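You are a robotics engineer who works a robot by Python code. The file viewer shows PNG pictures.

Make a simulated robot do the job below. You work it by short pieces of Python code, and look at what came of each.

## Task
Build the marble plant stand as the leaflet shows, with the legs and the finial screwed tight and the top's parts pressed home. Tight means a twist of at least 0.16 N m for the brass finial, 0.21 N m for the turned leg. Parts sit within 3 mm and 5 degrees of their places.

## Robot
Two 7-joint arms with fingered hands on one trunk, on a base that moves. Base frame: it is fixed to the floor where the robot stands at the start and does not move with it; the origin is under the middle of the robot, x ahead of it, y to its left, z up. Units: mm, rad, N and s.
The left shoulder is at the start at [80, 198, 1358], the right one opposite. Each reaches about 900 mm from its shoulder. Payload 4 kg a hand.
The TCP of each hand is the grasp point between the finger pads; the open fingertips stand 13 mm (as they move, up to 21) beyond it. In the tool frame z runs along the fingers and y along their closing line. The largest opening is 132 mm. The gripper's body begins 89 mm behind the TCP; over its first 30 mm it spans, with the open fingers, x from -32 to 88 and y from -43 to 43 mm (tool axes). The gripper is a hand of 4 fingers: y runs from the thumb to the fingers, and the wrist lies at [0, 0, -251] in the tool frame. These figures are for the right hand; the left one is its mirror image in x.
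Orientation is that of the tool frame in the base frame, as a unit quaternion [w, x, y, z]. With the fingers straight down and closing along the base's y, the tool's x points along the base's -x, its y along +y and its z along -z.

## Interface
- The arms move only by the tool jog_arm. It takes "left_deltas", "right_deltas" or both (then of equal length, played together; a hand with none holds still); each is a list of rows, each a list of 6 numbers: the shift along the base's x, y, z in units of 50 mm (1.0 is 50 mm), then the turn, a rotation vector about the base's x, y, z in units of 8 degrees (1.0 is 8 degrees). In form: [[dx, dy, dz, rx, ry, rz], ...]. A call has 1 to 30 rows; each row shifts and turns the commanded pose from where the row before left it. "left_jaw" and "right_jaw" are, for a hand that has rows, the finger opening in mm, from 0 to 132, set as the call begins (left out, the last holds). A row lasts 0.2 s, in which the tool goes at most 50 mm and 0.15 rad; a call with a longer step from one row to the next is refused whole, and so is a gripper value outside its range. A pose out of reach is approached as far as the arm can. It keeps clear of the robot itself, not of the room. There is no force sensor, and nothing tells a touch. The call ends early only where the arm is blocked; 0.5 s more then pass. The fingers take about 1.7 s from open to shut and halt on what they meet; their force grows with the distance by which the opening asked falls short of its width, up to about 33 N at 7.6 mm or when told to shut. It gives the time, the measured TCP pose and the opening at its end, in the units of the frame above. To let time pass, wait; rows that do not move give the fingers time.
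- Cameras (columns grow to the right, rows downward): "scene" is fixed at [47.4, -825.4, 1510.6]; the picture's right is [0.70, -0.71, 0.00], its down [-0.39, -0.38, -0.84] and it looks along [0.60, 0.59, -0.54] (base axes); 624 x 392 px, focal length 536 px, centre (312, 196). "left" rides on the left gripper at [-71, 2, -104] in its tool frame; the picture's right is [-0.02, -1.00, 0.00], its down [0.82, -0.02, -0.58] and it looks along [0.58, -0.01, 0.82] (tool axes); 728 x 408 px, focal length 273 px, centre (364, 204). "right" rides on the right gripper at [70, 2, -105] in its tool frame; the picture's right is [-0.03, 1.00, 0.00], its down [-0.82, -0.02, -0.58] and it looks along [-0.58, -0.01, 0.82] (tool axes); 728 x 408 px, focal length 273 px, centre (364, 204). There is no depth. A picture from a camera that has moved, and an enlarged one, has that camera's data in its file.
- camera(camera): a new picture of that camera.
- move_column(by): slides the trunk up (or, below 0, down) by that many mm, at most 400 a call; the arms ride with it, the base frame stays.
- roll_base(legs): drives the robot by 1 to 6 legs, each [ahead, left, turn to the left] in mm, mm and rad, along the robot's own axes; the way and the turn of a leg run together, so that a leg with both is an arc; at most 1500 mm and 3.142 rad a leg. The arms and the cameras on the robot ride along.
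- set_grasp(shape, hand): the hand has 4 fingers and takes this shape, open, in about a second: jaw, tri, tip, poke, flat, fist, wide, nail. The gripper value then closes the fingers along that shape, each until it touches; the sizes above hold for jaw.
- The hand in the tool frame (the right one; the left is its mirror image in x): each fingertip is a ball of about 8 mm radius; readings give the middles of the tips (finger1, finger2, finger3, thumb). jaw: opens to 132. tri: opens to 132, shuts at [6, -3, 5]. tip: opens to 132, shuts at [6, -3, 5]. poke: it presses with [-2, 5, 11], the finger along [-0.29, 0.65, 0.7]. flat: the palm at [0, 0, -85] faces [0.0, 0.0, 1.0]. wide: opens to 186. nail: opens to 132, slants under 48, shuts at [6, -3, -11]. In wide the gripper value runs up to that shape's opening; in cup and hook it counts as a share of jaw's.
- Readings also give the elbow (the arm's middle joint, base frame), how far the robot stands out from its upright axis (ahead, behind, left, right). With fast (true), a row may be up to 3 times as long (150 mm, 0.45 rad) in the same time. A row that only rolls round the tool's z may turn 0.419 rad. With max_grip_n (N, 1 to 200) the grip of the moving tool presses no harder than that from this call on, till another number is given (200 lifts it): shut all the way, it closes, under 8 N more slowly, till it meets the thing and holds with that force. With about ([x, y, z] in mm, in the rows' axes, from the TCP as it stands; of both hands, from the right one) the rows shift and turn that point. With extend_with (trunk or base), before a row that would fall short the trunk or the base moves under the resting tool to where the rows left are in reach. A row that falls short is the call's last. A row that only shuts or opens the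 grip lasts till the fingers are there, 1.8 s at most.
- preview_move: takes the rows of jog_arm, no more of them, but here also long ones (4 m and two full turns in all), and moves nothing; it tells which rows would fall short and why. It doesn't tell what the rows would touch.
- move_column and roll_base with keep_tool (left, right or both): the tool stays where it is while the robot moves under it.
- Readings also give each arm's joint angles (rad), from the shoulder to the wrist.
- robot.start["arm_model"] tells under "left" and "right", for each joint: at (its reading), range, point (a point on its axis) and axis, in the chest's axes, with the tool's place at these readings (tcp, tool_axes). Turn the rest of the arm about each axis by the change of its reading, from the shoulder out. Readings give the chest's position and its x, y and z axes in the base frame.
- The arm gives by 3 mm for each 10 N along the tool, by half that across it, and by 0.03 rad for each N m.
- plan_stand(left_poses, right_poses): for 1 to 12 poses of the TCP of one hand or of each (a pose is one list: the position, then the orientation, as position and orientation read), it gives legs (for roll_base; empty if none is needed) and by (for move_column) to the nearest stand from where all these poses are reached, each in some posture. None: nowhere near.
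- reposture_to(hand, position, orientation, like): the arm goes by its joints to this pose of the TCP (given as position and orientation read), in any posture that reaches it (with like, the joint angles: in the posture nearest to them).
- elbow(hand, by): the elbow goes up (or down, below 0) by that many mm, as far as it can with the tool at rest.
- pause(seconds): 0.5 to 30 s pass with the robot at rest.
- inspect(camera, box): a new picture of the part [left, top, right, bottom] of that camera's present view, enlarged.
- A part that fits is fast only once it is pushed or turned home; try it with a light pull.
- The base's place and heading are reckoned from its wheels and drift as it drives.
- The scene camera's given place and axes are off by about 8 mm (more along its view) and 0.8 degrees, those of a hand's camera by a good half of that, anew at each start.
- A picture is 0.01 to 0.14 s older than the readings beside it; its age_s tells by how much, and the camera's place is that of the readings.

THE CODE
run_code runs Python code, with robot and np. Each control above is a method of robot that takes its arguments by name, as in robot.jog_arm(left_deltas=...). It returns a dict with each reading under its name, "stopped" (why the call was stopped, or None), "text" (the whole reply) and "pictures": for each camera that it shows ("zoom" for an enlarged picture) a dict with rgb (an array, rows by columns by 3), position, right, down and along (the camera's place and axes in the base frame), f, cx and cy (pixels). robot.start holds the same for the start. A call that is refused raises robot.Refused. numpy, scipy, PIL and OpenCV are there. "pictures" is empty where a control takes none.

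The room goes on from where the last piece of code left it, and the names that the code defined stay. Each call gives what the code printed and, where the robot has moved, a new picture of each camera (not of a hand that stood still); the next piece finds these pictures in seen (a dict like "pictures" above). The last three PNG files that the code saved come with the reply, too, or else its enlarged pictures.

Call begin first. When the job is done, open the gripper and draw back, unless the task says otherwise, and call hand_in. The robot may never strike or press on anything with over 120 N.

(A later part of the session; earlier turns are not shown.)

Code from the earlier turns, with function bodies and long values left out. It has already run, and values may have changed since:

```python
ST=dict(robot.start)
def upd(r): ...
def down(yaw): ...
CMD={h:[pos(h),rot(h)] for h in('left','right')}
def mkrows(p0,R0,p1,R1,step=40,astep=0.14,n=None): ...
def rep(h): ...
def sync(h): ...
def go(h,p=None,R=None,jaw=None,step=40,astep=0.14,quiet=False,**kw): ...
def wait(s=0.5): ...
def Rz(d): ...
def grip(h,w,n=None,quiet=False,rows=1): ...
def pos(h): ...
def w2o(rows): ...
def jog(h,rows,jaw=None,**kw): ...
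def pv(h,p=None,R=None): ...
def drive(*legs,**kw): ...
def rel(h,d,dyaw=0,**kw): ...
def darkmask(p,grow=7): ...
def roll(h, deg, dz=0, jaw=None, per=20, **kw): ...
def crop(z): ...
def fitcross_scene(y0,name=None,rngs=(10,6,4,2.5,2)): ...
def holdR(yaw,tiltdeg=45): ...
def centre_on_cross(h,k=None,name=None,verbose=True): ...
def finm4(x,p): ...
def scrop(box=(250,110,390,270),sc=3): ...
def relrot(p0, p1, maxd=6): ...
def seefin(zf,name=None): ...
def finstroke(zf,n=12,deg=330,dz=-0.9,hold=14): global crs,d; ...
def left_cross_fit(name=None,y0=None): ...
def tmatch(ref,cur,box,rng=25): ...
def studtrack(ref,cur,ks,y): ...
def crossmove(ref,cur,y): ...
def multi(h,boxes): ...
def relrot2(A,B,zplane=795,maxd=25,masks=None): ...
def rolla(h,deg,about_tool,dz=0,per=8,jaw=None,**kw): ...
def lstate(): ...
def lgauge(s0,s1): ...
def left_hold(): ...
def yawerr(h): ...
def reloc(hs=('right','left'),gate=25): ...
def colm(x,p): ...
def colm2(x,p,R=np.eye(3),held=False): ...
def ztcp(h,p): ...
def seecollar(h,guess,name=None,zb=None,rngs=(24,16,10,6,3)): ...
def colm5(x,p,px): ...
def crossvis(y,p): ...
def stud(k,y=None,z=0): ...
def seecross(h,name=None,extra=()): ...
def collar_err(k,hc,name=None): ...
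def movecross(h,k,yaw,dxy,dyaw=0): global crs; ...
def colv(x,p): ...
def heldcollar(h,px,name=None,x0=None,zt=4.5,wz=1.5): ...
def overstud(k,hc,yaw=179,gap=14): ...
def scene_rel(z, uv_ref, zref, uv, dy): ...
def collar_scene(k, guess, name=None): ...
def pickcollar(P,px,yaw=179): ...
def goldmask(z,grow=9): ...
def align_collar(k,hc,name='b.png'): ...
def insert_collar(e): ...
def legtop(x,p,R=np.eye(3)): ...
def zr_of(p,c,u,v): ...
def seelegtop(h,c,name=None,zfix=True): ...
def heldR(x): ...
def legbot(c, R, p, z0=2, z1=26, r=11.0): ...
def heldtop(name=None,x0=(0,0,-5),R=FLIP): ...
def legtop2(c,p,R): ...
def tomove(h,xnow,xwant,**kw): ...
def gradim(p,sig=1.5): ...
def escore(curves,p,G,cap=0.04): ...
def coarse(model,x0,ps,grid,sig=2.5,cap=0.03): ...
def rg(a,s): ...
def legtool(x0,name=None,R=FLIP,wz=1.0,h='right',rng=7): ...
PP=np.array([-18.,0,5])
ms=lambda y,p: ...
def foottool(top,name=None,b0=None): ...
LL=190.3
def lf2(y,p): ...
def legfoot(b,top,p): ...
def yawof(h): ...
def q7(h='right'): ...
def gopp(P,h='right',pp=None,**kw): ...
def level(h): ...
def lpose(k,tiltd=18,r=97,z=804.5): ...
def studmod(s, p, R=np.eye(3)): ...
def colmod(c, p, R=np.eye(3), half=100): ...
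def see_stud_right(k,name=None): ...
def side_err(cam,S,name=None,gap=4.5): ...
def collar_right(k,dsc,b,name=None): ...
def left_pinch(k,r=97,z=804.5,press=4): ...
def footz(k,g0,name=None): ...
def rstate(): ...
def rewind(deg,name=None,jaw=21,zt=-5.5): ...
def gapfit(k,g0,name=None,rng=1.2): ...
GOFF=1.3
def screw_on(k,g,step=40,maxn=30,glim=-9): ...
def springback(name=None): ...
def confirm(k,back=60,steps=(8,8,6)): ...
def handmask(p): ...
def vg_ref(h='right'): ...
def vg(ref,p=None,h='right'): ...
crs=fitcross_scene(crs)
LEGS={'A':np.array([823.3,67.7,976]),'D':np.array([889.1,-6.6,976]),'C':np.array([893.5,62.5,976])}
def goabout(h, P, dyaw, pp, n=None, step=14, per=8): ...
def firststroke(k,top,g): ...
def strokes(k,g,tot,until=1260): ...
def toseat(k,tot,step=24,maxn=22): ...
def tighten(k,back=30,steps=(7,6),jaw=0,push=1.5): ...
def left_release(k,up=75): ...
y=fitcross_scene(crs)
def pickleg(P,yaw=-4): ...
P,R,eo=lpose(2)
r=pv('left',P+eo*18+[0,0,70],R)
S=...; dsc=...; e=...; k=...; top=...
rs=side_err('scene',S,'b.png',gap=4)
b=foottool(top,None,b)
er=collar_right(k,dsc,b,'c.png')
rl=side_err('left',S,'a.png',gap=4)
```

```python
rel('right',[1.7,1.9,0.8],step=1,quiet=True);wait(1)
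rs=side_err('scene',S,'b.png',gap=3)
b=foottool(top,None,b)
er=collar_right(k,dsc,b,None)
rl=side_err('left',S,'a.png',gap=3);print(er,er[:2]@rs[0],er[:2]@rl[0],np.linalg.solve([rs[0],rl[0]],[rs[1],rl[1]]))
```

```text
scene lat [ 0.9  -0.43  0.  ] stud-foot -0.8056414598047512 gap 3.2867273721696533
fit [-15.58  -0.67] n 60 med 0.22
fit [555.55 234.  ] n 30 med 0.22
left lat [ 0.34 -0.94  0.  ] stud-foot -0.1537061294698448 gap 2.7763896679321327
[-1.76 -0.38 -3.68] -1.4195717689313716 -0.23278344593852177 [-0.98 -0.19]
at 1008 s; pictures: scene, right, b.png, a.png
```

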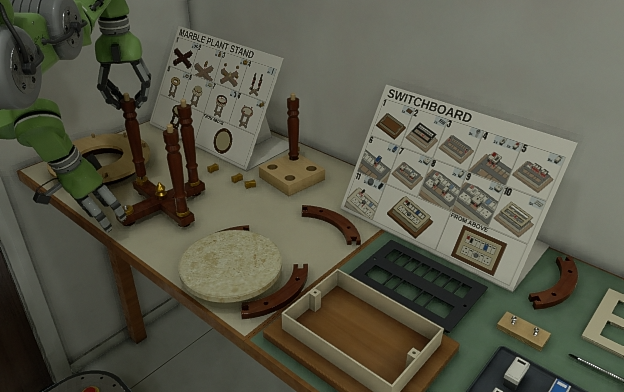

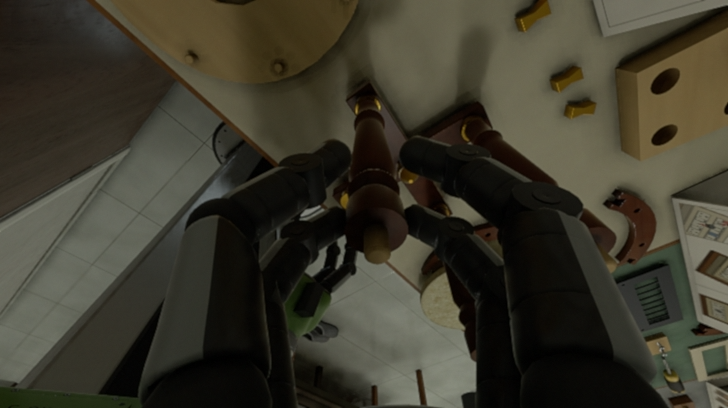

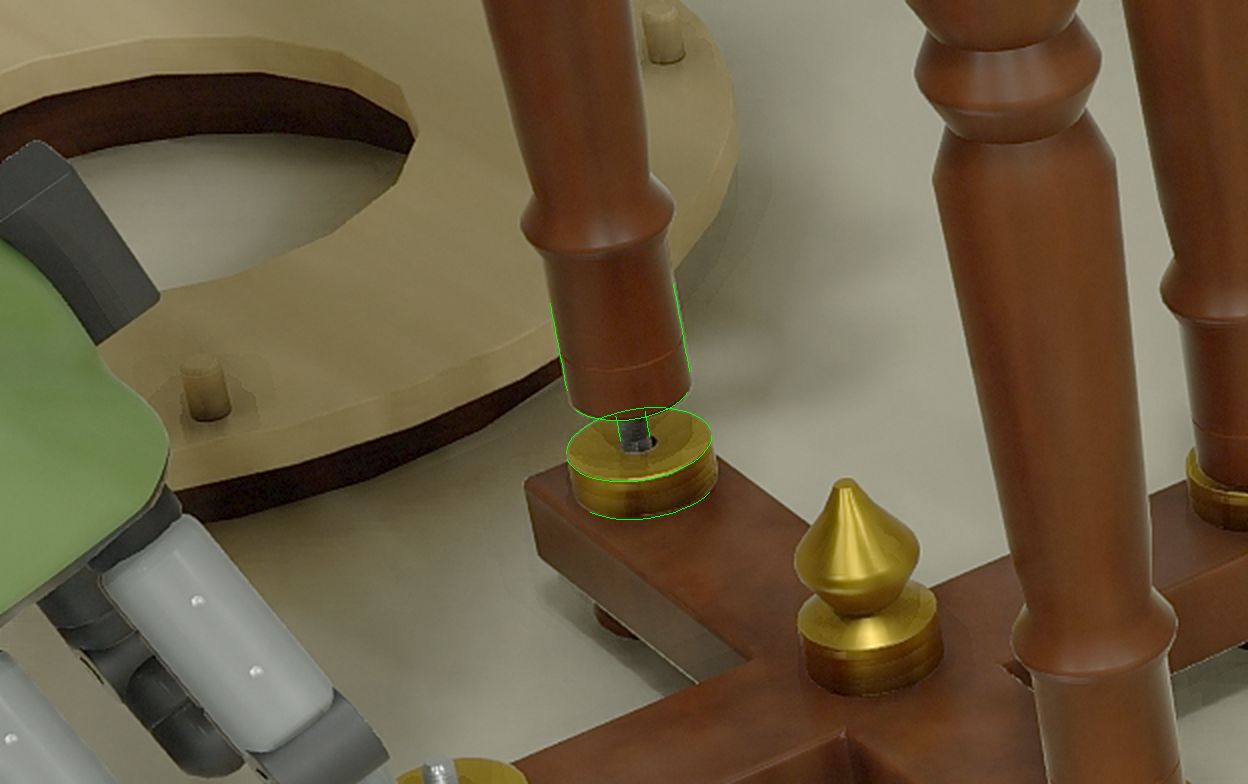

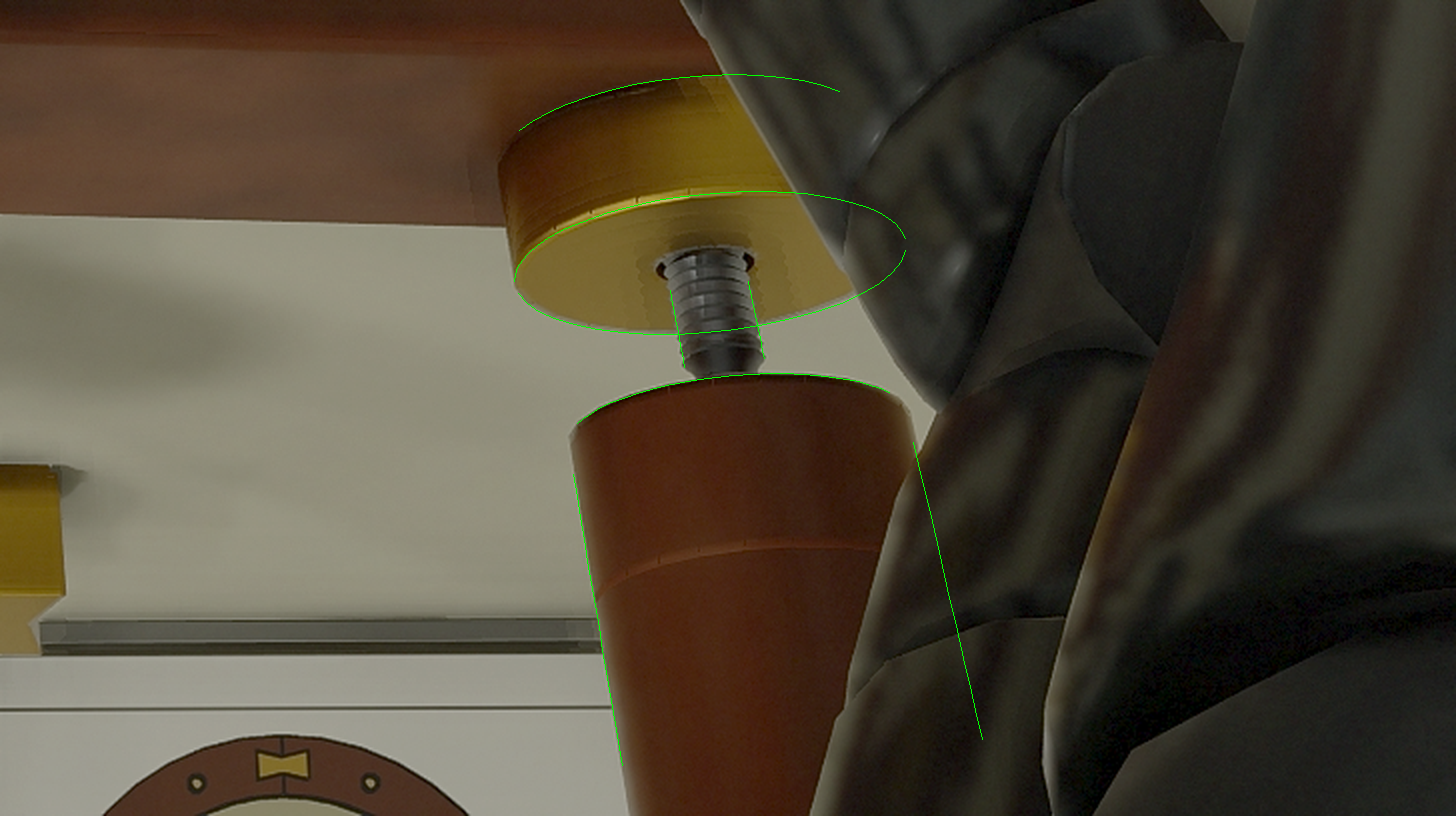

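```python
rel('right',[-0.7,-0.1,-1],quiet=True)
rel('right',[0,0,-7.5],step=1.2,quiet=True)
g,c=gapfit(k,4-GOFF,'b.png',rng=6);g+=GOFF;print(g,c,rstate())
top=legtool([-17,0,-5.5],None,wz=.3,rng=3)
if g<6:
    left_pinch(2)
    y=fitcross_scene(crs,'c.png')
```

```text
3.6799999999999997 [0.97 0.44] {'err': [2.9, 1.2, 0.8], 'yaw': 0.08, 'q7': -2.463}
fit [-16.44  -0.32  -5.79] n 107 med 0.31
fit [550.85 146.64 812.6   -1.82] n 147 med 0.24
left d [ 17.04   0.06 -24.97]
fit [549.99 146.14 812.7   -1.9 ] n 150 med 0.25
left d [ 0.92 -0.51 -1.83]
left w 23.9 [[-18.0, 17.2, 4.3], [17.5, 23.4, 6.6], [18.9, -24.1, 6.1], [-17.8, -18.7, 4.6]]
left pos [434.63 148.09 801.9 ] err [-0.34 -0.4   3.01] rerr [-0.13 -0.41  0.15] w 24.9 q [-0.92 -0.43  0.06  1.83  2.44  1.51  2.08]
[[-17.7, 18.9, 4.7], [17.6, 22.2, 5.3], [18.3, -22.5, 4.7], [-18.2, -19.9, 4.9]]
fit [550.87 145.26  -1.46] n 116 med 0.24
at 1017 s; pictures: scene, right, left, b.png, a.png, c.png
```

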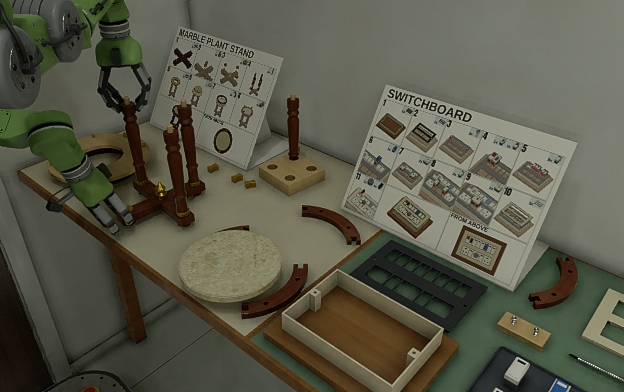

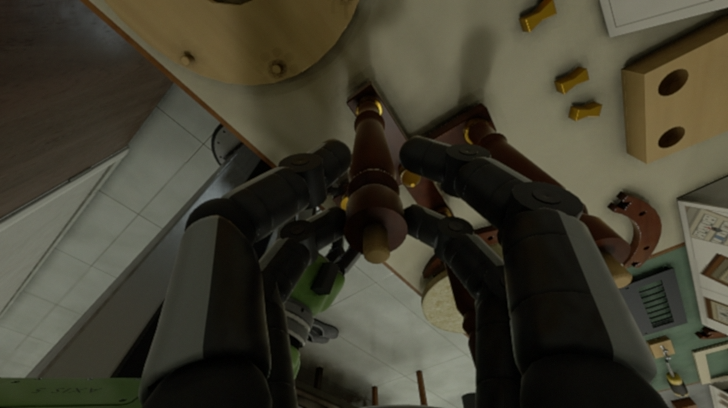

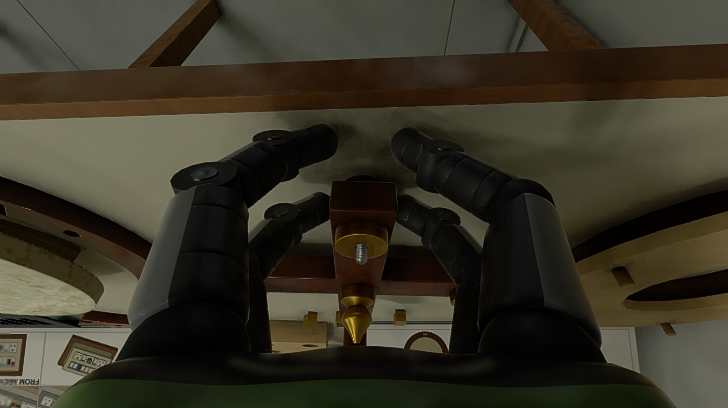

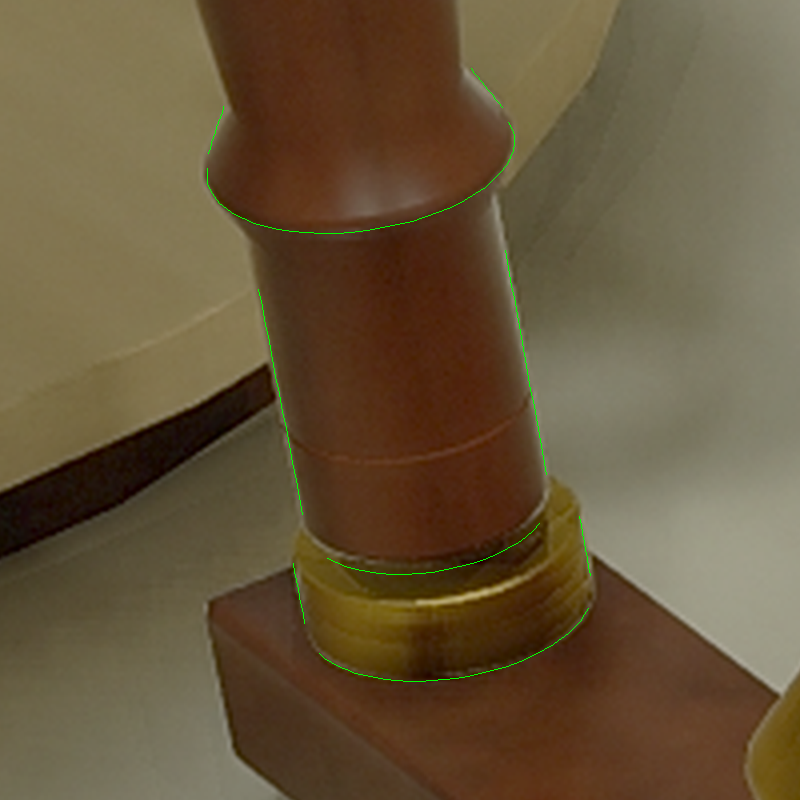

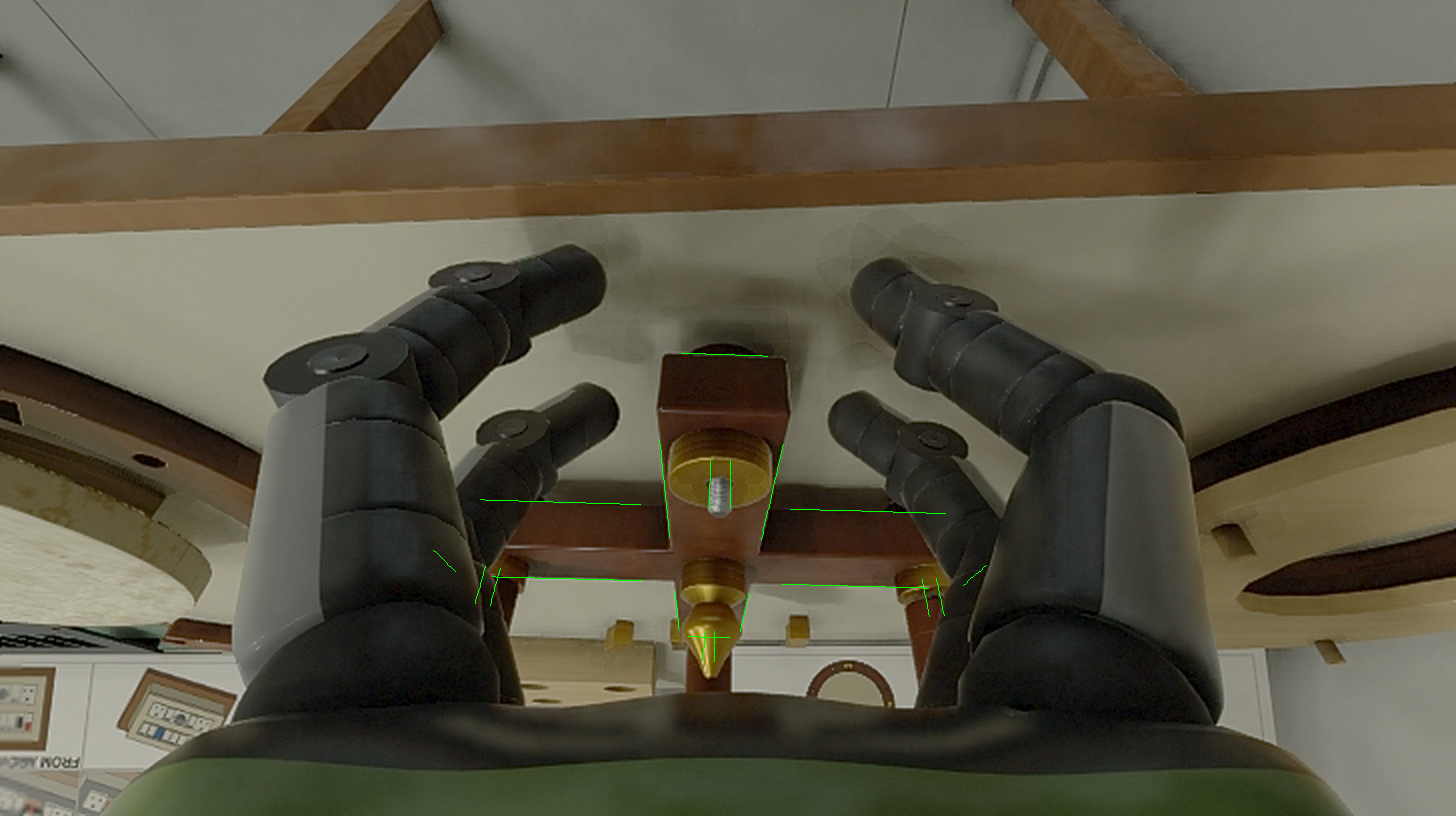

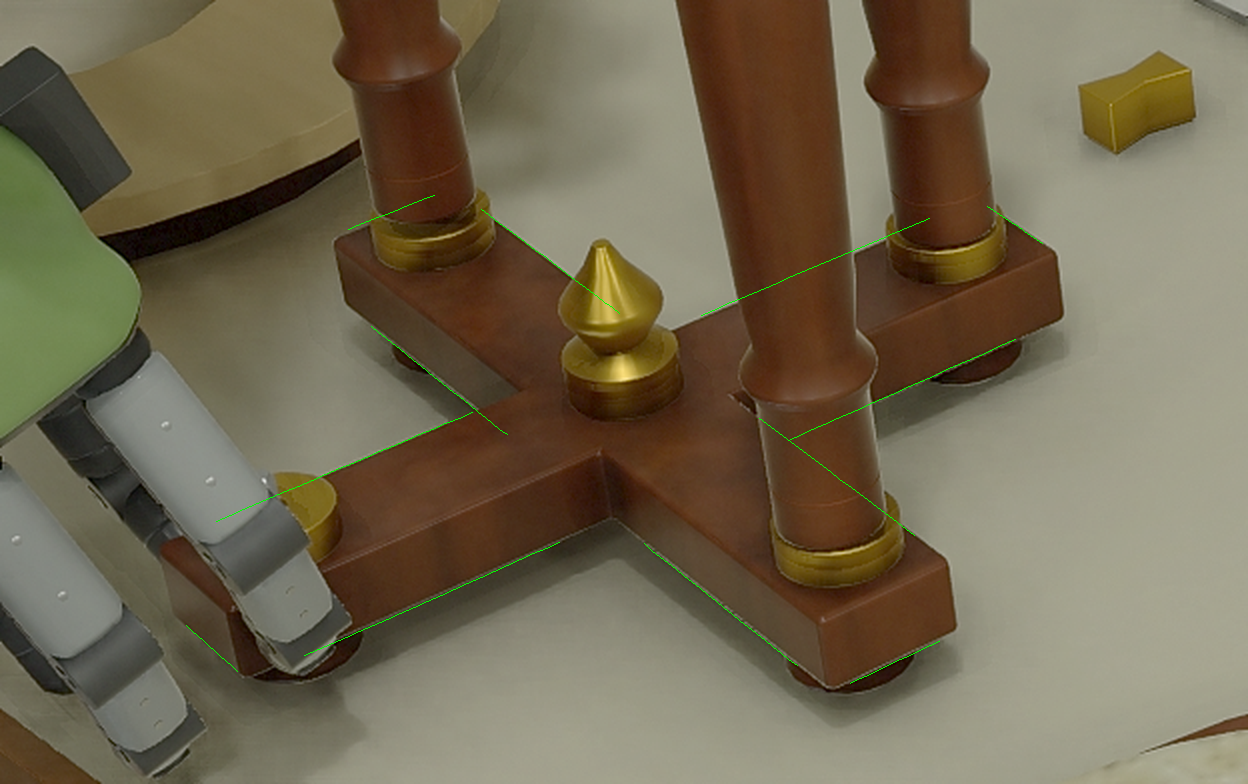

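```python
top=legtool([-17,0,-5.5],None,wz=.3,rng=3);print(rstate())
rel('right',[0,0,-.7],quiet=True)
g,tot=firststroke(k,top,g)
g,tot=strokes(k,g,tot,until=1230)
```

```text
fit [-16.58  -0.33  -5.67] n 108 med 0.28
{'err': [2.7, 1.2, 0.4], 'yaw': 0.08, 'q7': -2.463}
100 2.55 [1.1  0.08] {'err': [1.2, 1.0, -0.8], 'yaw': -0.33, 'q7': -0.873}
200 3.34 [1.05 0.15] {'err': [1.1, 1.7, 1.8], 'yaw': -0.03, 'q7': 0.757}
300 3.11 [1.18 0.04] {'err': [1.3, 1.4, 0.5], 'yaw': -0.14, 'q7': 2.407}
fit [-15.71  -0.47  -7.1 ] n 113 med 0.3
fit [-18.34   0.24  -4.92] n 108 med 0.26
fit [-17.76  -0.03  -5.02] n 106 med 0.26
403 1.88 [ 1.04 -0.27] {'err': [1.5, -0.3, 0.8], 'yaw': 0.22, 'q7': -0.979}
507 1.95 [ 0.98 -0.24] {'err': [1.8, 0.1, 0.2], 'yaw': -0.1, 'q7': 0.719}
610 2.03 [ 1.09 -0.28] {'err': [1.0, 0.7, 1.4], 'yaw': 0.02, 'q7': 2.405}
fit [-17.43  -0.62  -7.89] n 109 med 0.3
fit [-18.07   1.93  -3.51] n 106 med 0.23
fit [-17.58  -0.26  -4.92] n 107 med 0.26
fit [-17.64  -0.07  -4.52] n 103 med 0.24
713 1.32 [1.54 0.15] {'err': [2.0, -0.3, 2.5], 'yaw': -0.0, 'q7': -0.969}
817 1.46 [1.38 0.03] {'err': [0.1, -0.3, 2.7], 'yaw': -0.21, 'q7': 0.73}
920 1.29 [ 1.49 -0.37] {'err': [0.4, -0.2, 1.7], 'yaw': 0.11, 'q7': 2.436}
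fit [-17.4   -0.65  -6.78] n 109 med 0.28
fit [-18.77   1.32  -3.87] n 109 med 0.27
fit [-17.95   0.1   -5.1 ] n 106 med 0.24
fit [-17.51  -0.05  -5.26] n 109 med 0.27
1023 0.54 [ 1.48 -0.26] {'err': [1.7, 0.6, 1.9], 'yaw': 0.11, 'q7': -0.96}
1127 0.3 [ 1.51 -0.34] {'err': [2.0, -1.0, 3.1], 'yaw': 0.15, 'q7': 0.742}
1230 0.22 [ 1.63 -0.45] {'err': [1.1, 1.3, 2.5], 'yaw': 0.11, 'q7': 2.438}
at 1100 s; pictures: scene, right, a.png
```

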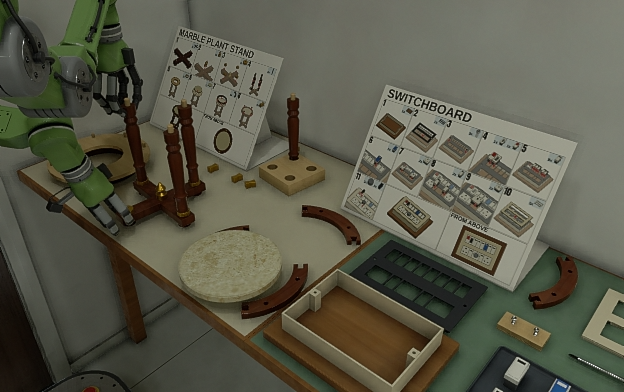

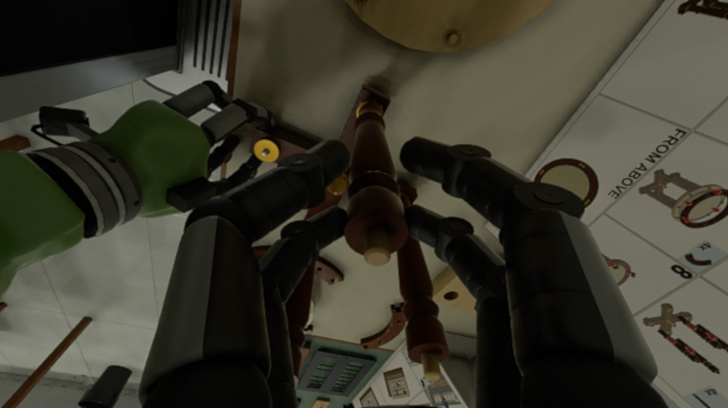

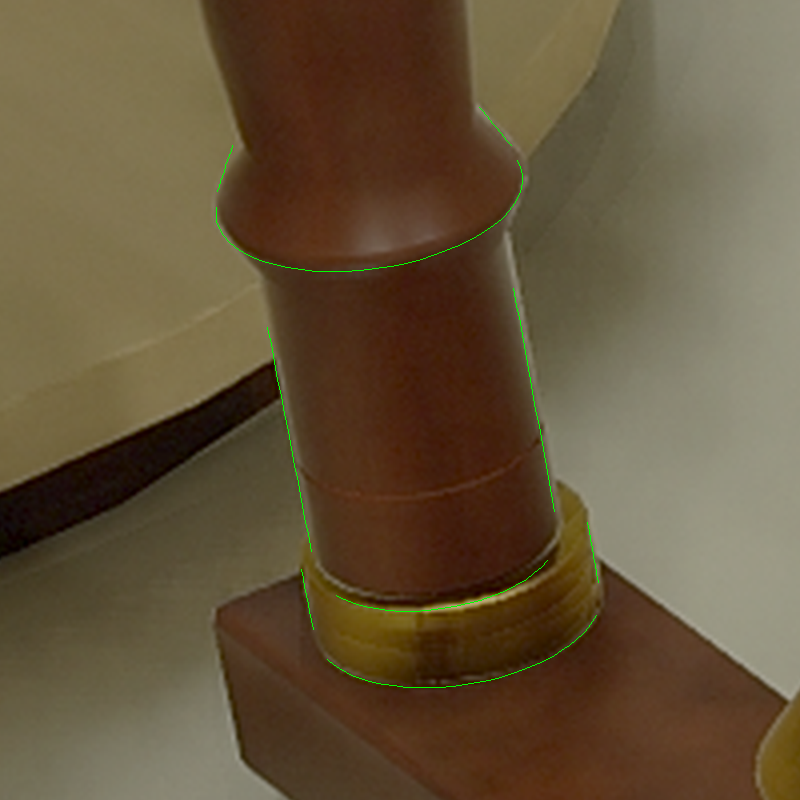

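```python
def finish(k,tot):
    rewind(310);rel('right',[0,0,-1],quiet=True)
    while tot<1420:
        rolla('right',50,PP,dz=-0.14);tot+=50;y=yawerr('right');print(round(tot),y)
        if y>0.4: break
    tot=toseat(k,tot)
    grip('right',42,quiet=True);wait(.5)
    back=(12-yawof('right'))%360
    if back>200: back-=360
    if q7()-np.radians(back)>2.7 or q7()-np.radians(back)<-2.8: print('range?',back,q7());return
    tighten(k,back=back)
finish(k,tot)
y=fitcross_scene(crs,'c.png')
```

```text
fit [-17.25  -0.55  -8.42] n 107 med 0.25
fit [-18.25   0.1   -3.27] n 108 med 0.26
fit [-17.6    0.17  -5.21] n 108 med 0.27
1280 0.12
1330 0.15
1380 0.22
1430 0.38
1454 0.38; 1478 0.43; 1502 0.71; {'err': [1.8, 0.6, 2.2], 'yaw': 0.71, 'q7': 1.808}
fit [-17.19  -0.3   -5.05] n 104 med 0.25
fit [-18.34  -0.11  -6.62] n 102 med 0.23
fit [-17.65  -0.84  -5.67] n 104 med 0.24
fit [-17.7   -0.7   -5.95] n 104 med 0.21
yawerr [0.34, 1.01, 0.82] free 0.24 gap -0.7499999999999998
visual [  0.33   0.08  -0.16  -0.64   0.43 -10.96] 0.2913065352835146 179 -> N m 0.365 tool shift [-0.32  0.09  0.16]
fit [550.91 144.66  -1.46] n 122 med 0.25
at 1152 s; pictures: scene, right, b.png, c.png
```

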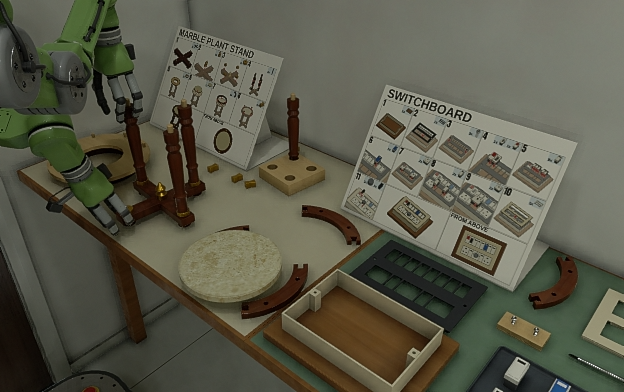

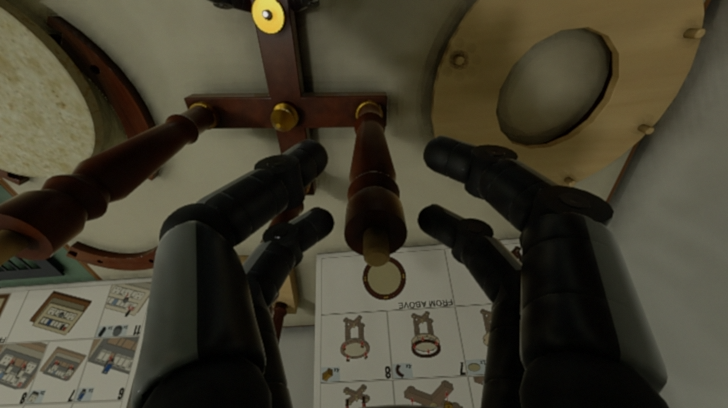

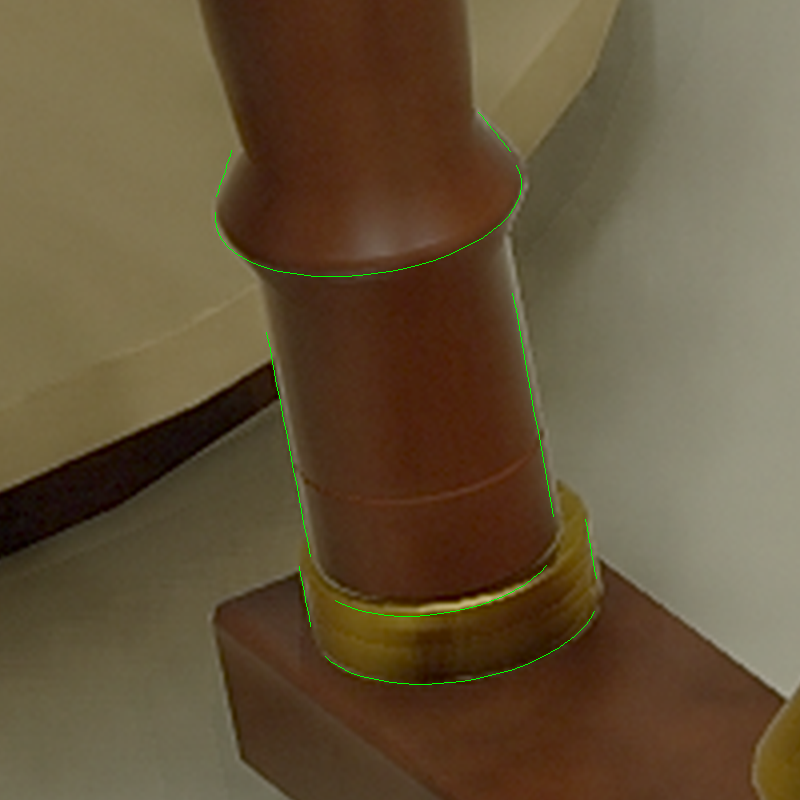

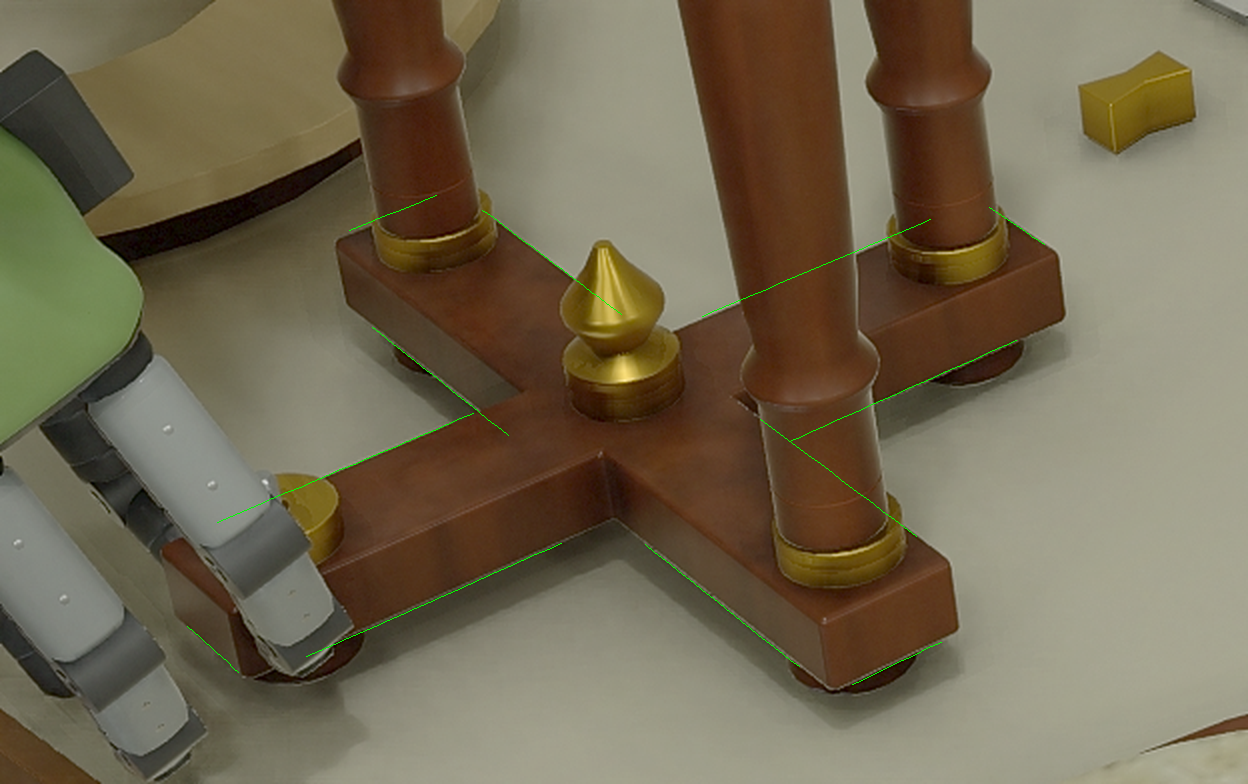

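```python
rel('right',[0,0,55],step=12,quiet=True)
left_release(2)
y=fitcross_scene(crs);crs[:4]=y[:4];print(crs)
sync('right');go('right',[690,60,1062],down(-4),quiet=True)
P,R,eo=lpose(1);sync('left')
go('left',[420,300,885],holdR(-45,18),step=20,quiet=True)
go('left',[470,335,885],R,step=20,quiet=True)
go('left',[555,320,885],R,step=20)
drive([100,0,0]);reloc(('right',))
pickleg(LEGS['C'])
```

```text
left pos [405.12 149.81 879.7 ] err [0.15 0.59 1.81] rerr [ 0.12 -0.19  0.07] w 55.5 q [-1.04 -0.57  0.18  2.07  2.3   1.82  2.01]
fit [550.51 144.31  -1.33] n 132 med 0.25
[550.51 144.31 811.5   -1.33 107.    16.5 ]
!! None ["left hand out of reach, approached as far as the arm can: row 7 (row 7: the arm would meet the robot's body; short by 7.0 mm and 0.035 rad)"]
!! None ["left hand out of reach, approached as far as the arm can: row 1 (row 1: the arm would meet the robot's body; short by 10.0 mm and 0.122 rad)"]
!! None ["left hand out of reach, approached as far as the arm can: row 1 (row 1: the arm would meet the robot's body; short by 18.0 mm and 0.122 rad)"]
left pos [417.47 275.15 883.6 ] err [0. 0. 0.] rerr [0. 0. 0.] w 55.5 q [ 0.11 -0.77  0.18  2.21  2.86  1.67  0.27]
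None [255.7, 114.8, -0.006] [256.8, 111.0, 1425.6] [600.0, 275.0, 275.0, 282.0]
locate [-3.17  1.47  1.04  1.28 -4.5   2.36] inl 125 / 168
OD 0.25609276890133453 [-6.52  0.92  0.  ]
fit [-17.53   2.39  32.33] n 109 med 0.25
fit [-17.59  -0.61  10.12] n 105 med 0.21
fit [-16.36   0.46  -3.58] n 101 med 0.24
fit [-18.     0.02  -3.86] n 102 med 0.25
[[18.2, 18.8, 5.5], [-18.8, 20.5, 5.4], [-18.9, -21.2, 5.0], [18.2, -18.0, 4.5]]
fit [-18.24   0.26  -3.34] n 102 med 0.26
right pos [ 874.4    66.56 1043.3 ] err [0.74 0.57 1.92] rerr [-0.   0.  -0.1] w 21.2 q [-0.26  0.56  0.68  0.54  2.34  2.23  1.11]
fit [-18.34  -0.19  -3.57] n 101 med 0.25
fit [-17.96  -0.04] n 60 med 0.16
[-18.34  -0.19  -3.57] [-17.96  -0.04 186.73]
at 1180 s; pictures: scene, right, left, a.png, b.png
```

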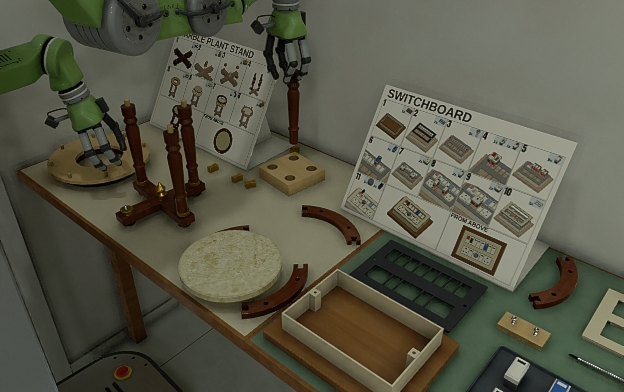

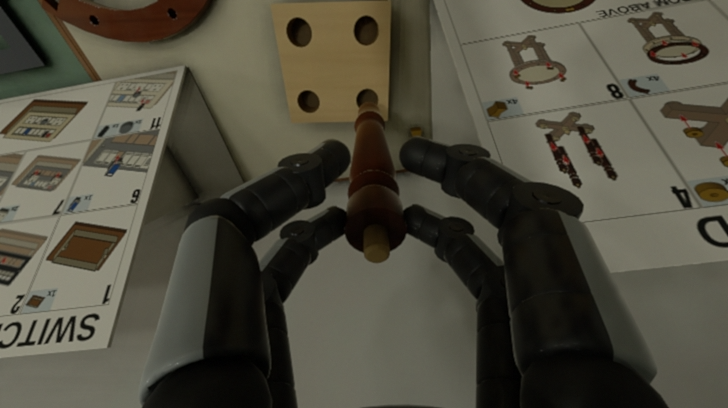

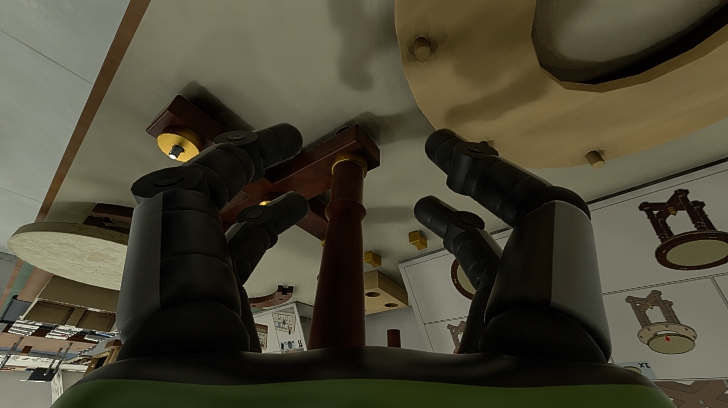

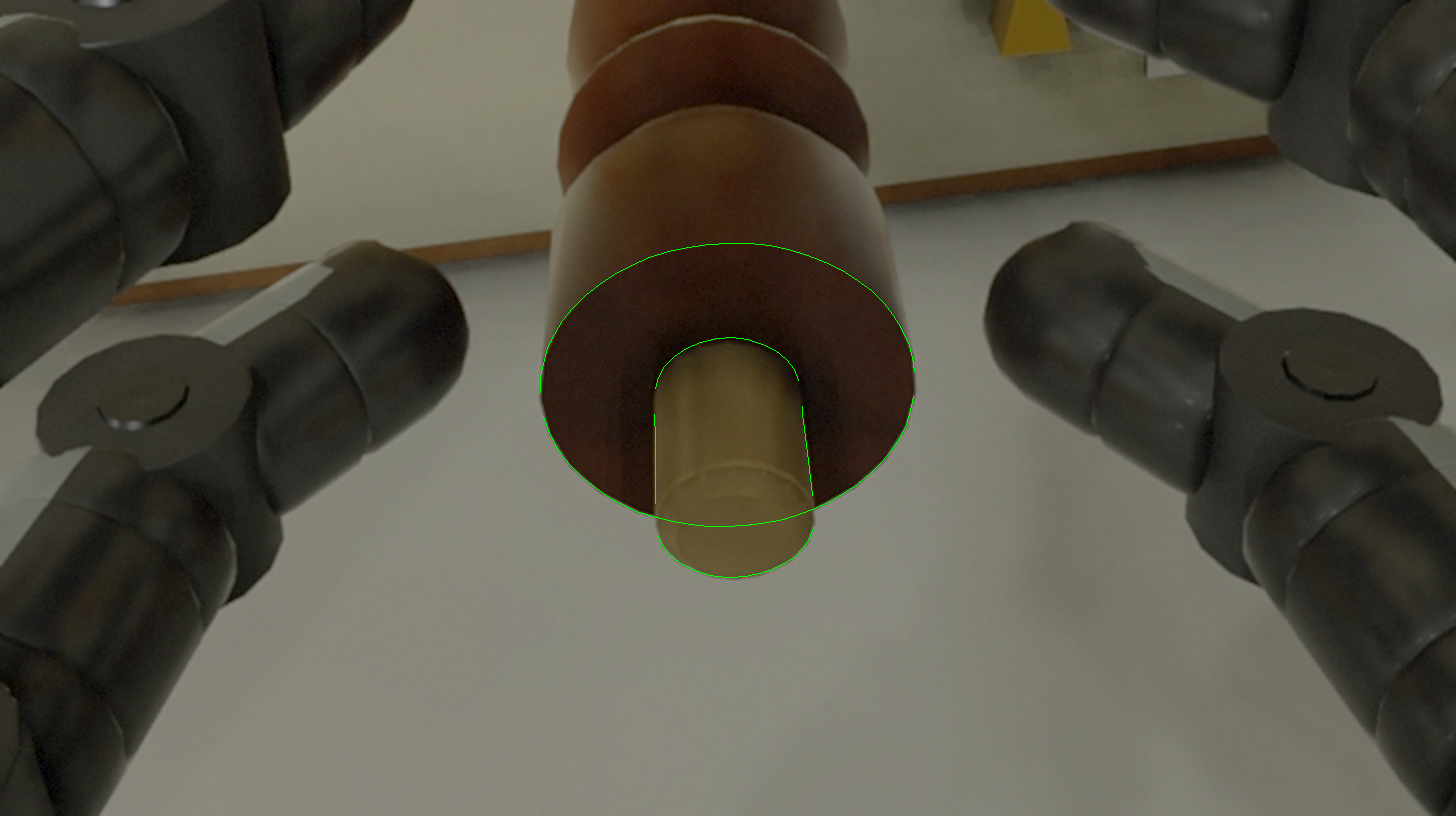

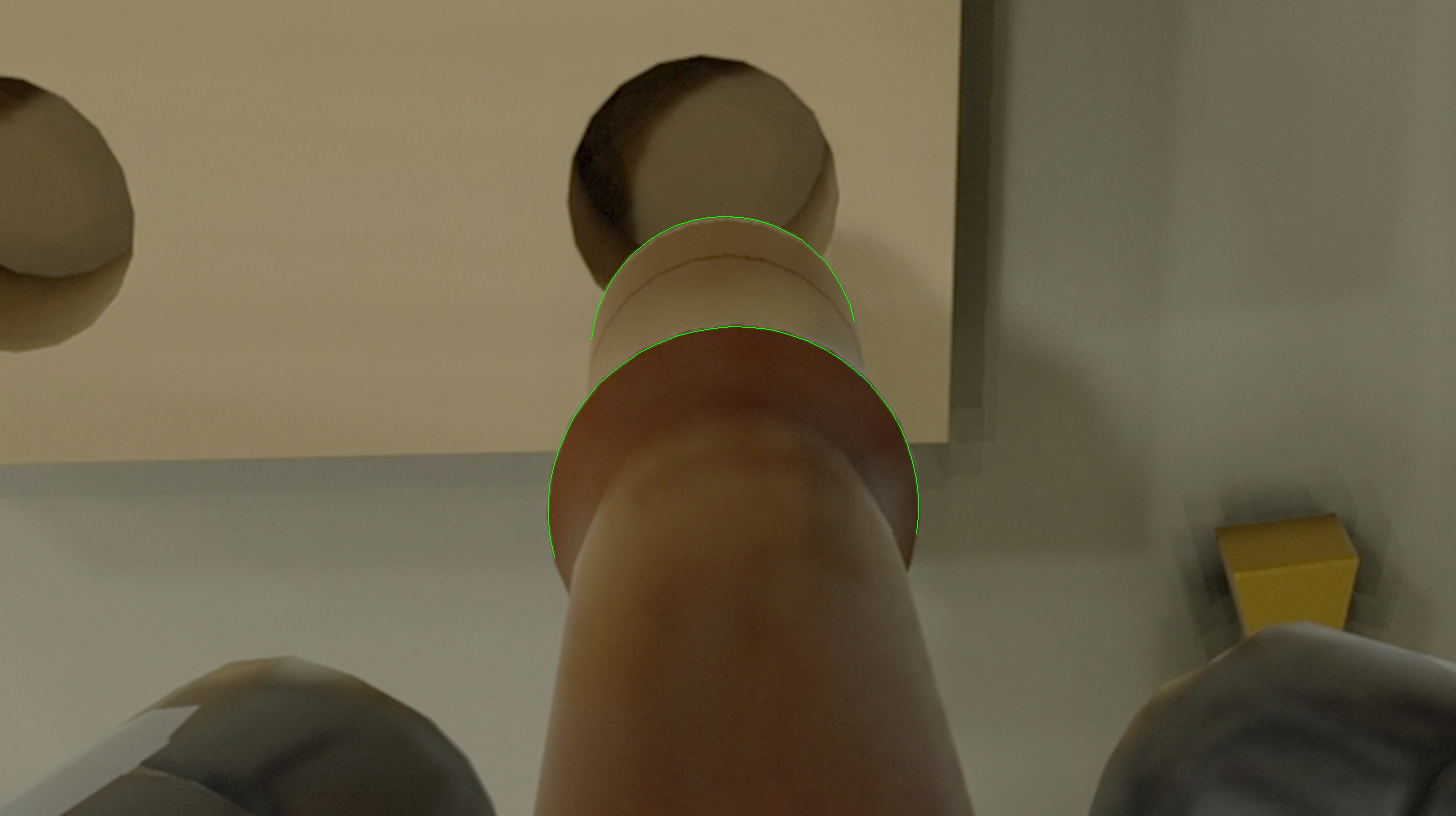

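```python
class Short(Exception): pass
def chk(r,hs):
    bad=[l for l in r['text'].split('\n') if 'out of reach' in l or 'blocked' in l or 'short' in l]
    r['bad']=bool(bad or r.get('stopped'))
    if r['bad']:
        print('!!',r.get('stopped'),bad)
        for h in hs: sync(h)
        raise Short()
    return r
print(fitcross_scene(crs))
drive([-100,0,0]);reloc(('right',))
go('left',[490,315,885],None,step=20)
P,R,eo=lpose(1)
go('left',[550,315,885],R,step=20)
```

```text
fit [550.52 144.54  -1.29] n 120 med 0.27
[550.52 144.54 811.5   -1.29 106.    16.3 ]
None [149.9, 116.3, -0.006] [151.8, 112.4, 1426.1] [684.0, 275.0, 275.0, 281.0]
locate [ 2.45 -0.98 -1.84  0.58 -1.65 -1.72] inl 129 / 167
OD 0.18692401312789192 [-4.15  0.88  0.  ]
!! None ["left hand out of reach, approached as far as the arm can: row 1 (row 1: the arm would meet the robot's body; short by 17.0 mm and 0.0 rad)"]
Traceback (most recent call last):
  File "code144", line 12, in <module>
    go('left',[490,315,885],None,step=20)
    ~~^^^^^^^^^^^^^^^^^^^^^^^^^^^^^^^^^^^
  File "code6", line 38, in go
    r=jog(h,mkrows(CMD[h][0],CMD[h][1],p,R,step,astep),jaw,**kw)
  File "code32", line 33, in jog
    if chk(r,[h])['bad']: break
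       ~~~^^^^^^^
  File "code144", line 8, in chk
    raise Short()
Short
at 1184 s; pictures: scene, right, left, 1575_zoom.png
```

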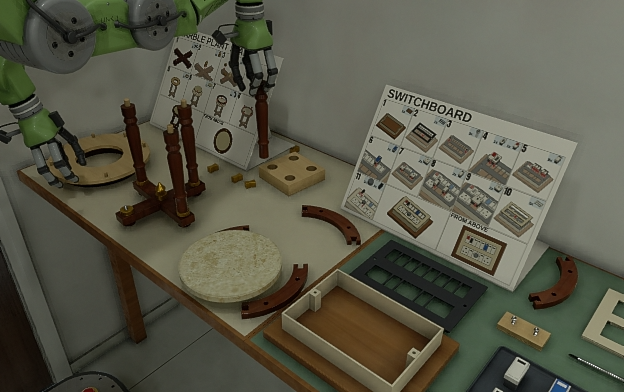

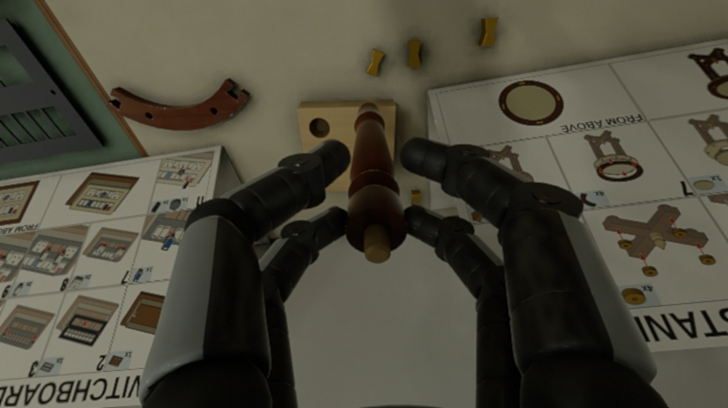

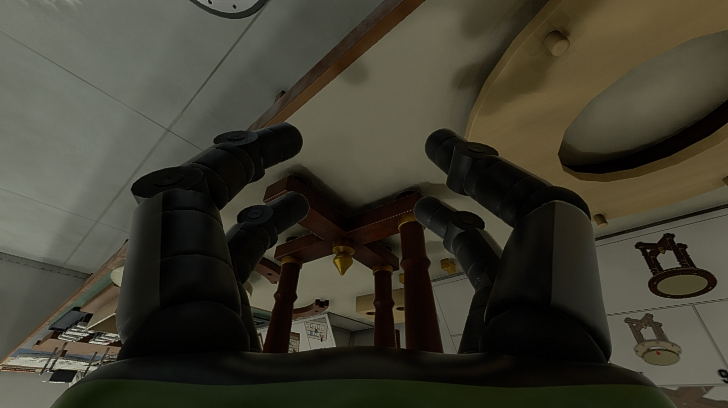

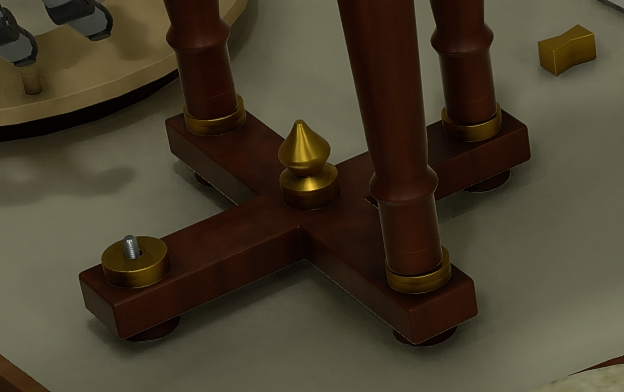

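```python
print(ST['left_elbow'],ST['left_joint angles'],pos('left'),yawof('left'),ST['chest position'])
p0=CMD['left'][0]
for d in ([40,0,0],[0,40,0],[0,0,40],[0,0,-20],[30,-30,0],[0,-30,0]):
    print(d,end=' ');pv('left',p0+d)
print('upright',end=' ');pv('left',p0,down(yawof('left')))
print('to final',end=' ');pv('left',[550,315,885],R)
```

```text
[51.7, 287.8, 1146.7] [0.113, -0.77, 0.173, 2.208, 2.864, 1.665, 0.272] [412.26 276.84 883.6 ] 141.83211767241627 [153.6, 113.2, 1426.9]
[40, 0, 0] every row is in reach
[0, 40, 0] left hand would fall short: row 1 (row 1: the arm would meet the robot's body; short by 40.0 mm and 0.0 rad; no clear posture reaches the last pose from here; it does with the base 71.0 mm ahead and 71.0 to the left; it does with the tool turned by [0.192, -0.157, 0.087] rad about the base axes; with extend_with the robot looks for a place from which the rows are in reach)
[0, 0, 40] left hand would fall short: row 1 (row 1: the arm would meet the robot's body; short by 33.0 mm and 0.0 rad; the last pose is in reach with the trunk moved by -50.0 mm; with extend_with the robot looks for a place from which the rows are in reach)
[0, 0, -20] every row is in reach
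[30, -30, 0] every row is in reach
[0, -30, 0] every row is in reach
upright every row is in reach
to final left hand would fall short: row 1, 2, 3, 4, 5, 6, 7 (row 1: the arm would meet the robot's body; short by 20.0 mm and 0.14 rad; another posture of the arm reaches the last pose; with extend_with the robot looks for a place from which the rows are in reach)
at 1184 s; pictures: scene
```

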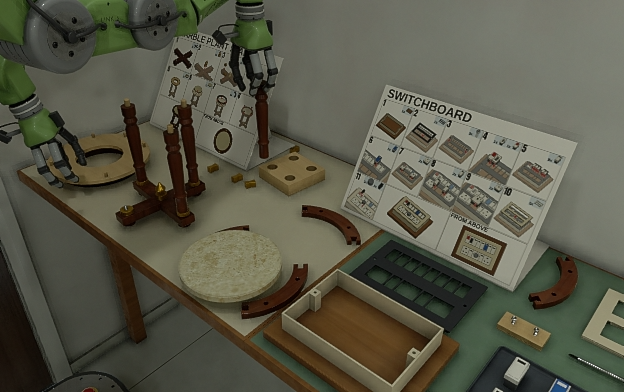

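```python
def pathrows(h,wps,step=25,astep=0.12):
    p,R=CMD[h];rows=[]
    for p1,R1 in wps:
        p1=p if p1 is None else np.array(p1,float);R1=R if R1 is None else R1
        rows+=mkrows(p,R,p1,R1,step,astep);p,R=p1,R1
    return rows
def pvpath(h,wps,step=45,astep=0.14):
    rows=pathrows(h,wps,step,astep)
    if len(rows)>30: rows=pathrows(h,wps,step*3,astep*3)
    t=robot.preview_move(**{h+'_deltas':w2o(rows)})['text'].split('\n')[0];print(t[:400]);return 'every row' in t
def gopath(h,wps,step=25,astep=0.12,jaw=None,check=True):
    if check and not pvpath(h,wps): raise Short()
    jog(h,pathrows(h,wps,step,astep),jaw);rep(h)
gopath('left',[([465,280,882],None),([500,315,882],None),([552,315,882],R)])
k=2;S=stud(k,z=18.4)
level('right')
goabout('right',[690,-15,1036],70,PP,step=18)
goabout('right',[500,-15,1036],70,PP,step=18)
goabout('right',S+[0,-60,LL+4],30,PP,step=14);rep('right')
```

```text
left hand would fall short: row 3 (row 3: the arm would meet the robot's body; short by 6.0 mm and 0.0 rad; another posture of the arm reaches the last pose; with extend_with the robot looks for a place from which the rows are in reach)
Traceback (most recent call last):
  File "code146", line 14, in <module>
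    gopath('left',[([465,280,882],None),([500,315,882],None),([552,315,882],R)])
    ~~~~~~^^^^^^^^^^^^^^^^^^^^^^^^^^^^^^^^^^^^^^^^^^^^^^^^^^^^^^^^^^^^^^^^^^^^^^
  File "code146", line 12, in gopath
    if check and not pvpath(h,wps): raise Short()
                                    ^^^^^^^^^^^^^
Short
at 1184 s; pictures: scene
```

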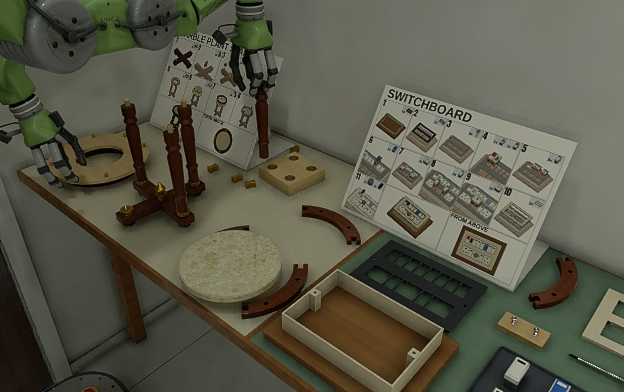

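```python
gopath('left',[([460,280,882],None)])
print(ST['left_elbow'])
r=upd(robot.elbow(hand='left',by=50));print(r['text'].split('\n')[0],ST['left_elbow']);rep('left')
pvpath('left',[([500,315,882],None),([552,315,882],R)])
```

```text
every row is in reach
left pos [459.94 280.49 882.1 ] err [-0.06  0.49  0.1 ] rerr [0. 0. 0.] w 55.5 q [ 0.11 -0.64  0.21  2.1   2.82  1.76  0.26]
[95.4, 295.8, 1124.6]
time_s: 1185.7 [98.3, 298.4, 1142.5]
left pos [459.85 279.69 882.7 ] err [-0.15 -0.31  0.7 ] rerr [0. 0. 0.] w 55.5 q [ 0.1  -0.78  0.46  1.93  2.85  1.68  0.28]
left hand would fall short: row 1, 2 (row 1: the arm would meet the robot's body; short by 21.0 mm and 0.0 rad; another posture of the arm reaches the last pose; with extend_with the robot looks for a place from which the rows are in reach)
at 1186 s; pictures: scene, left
```

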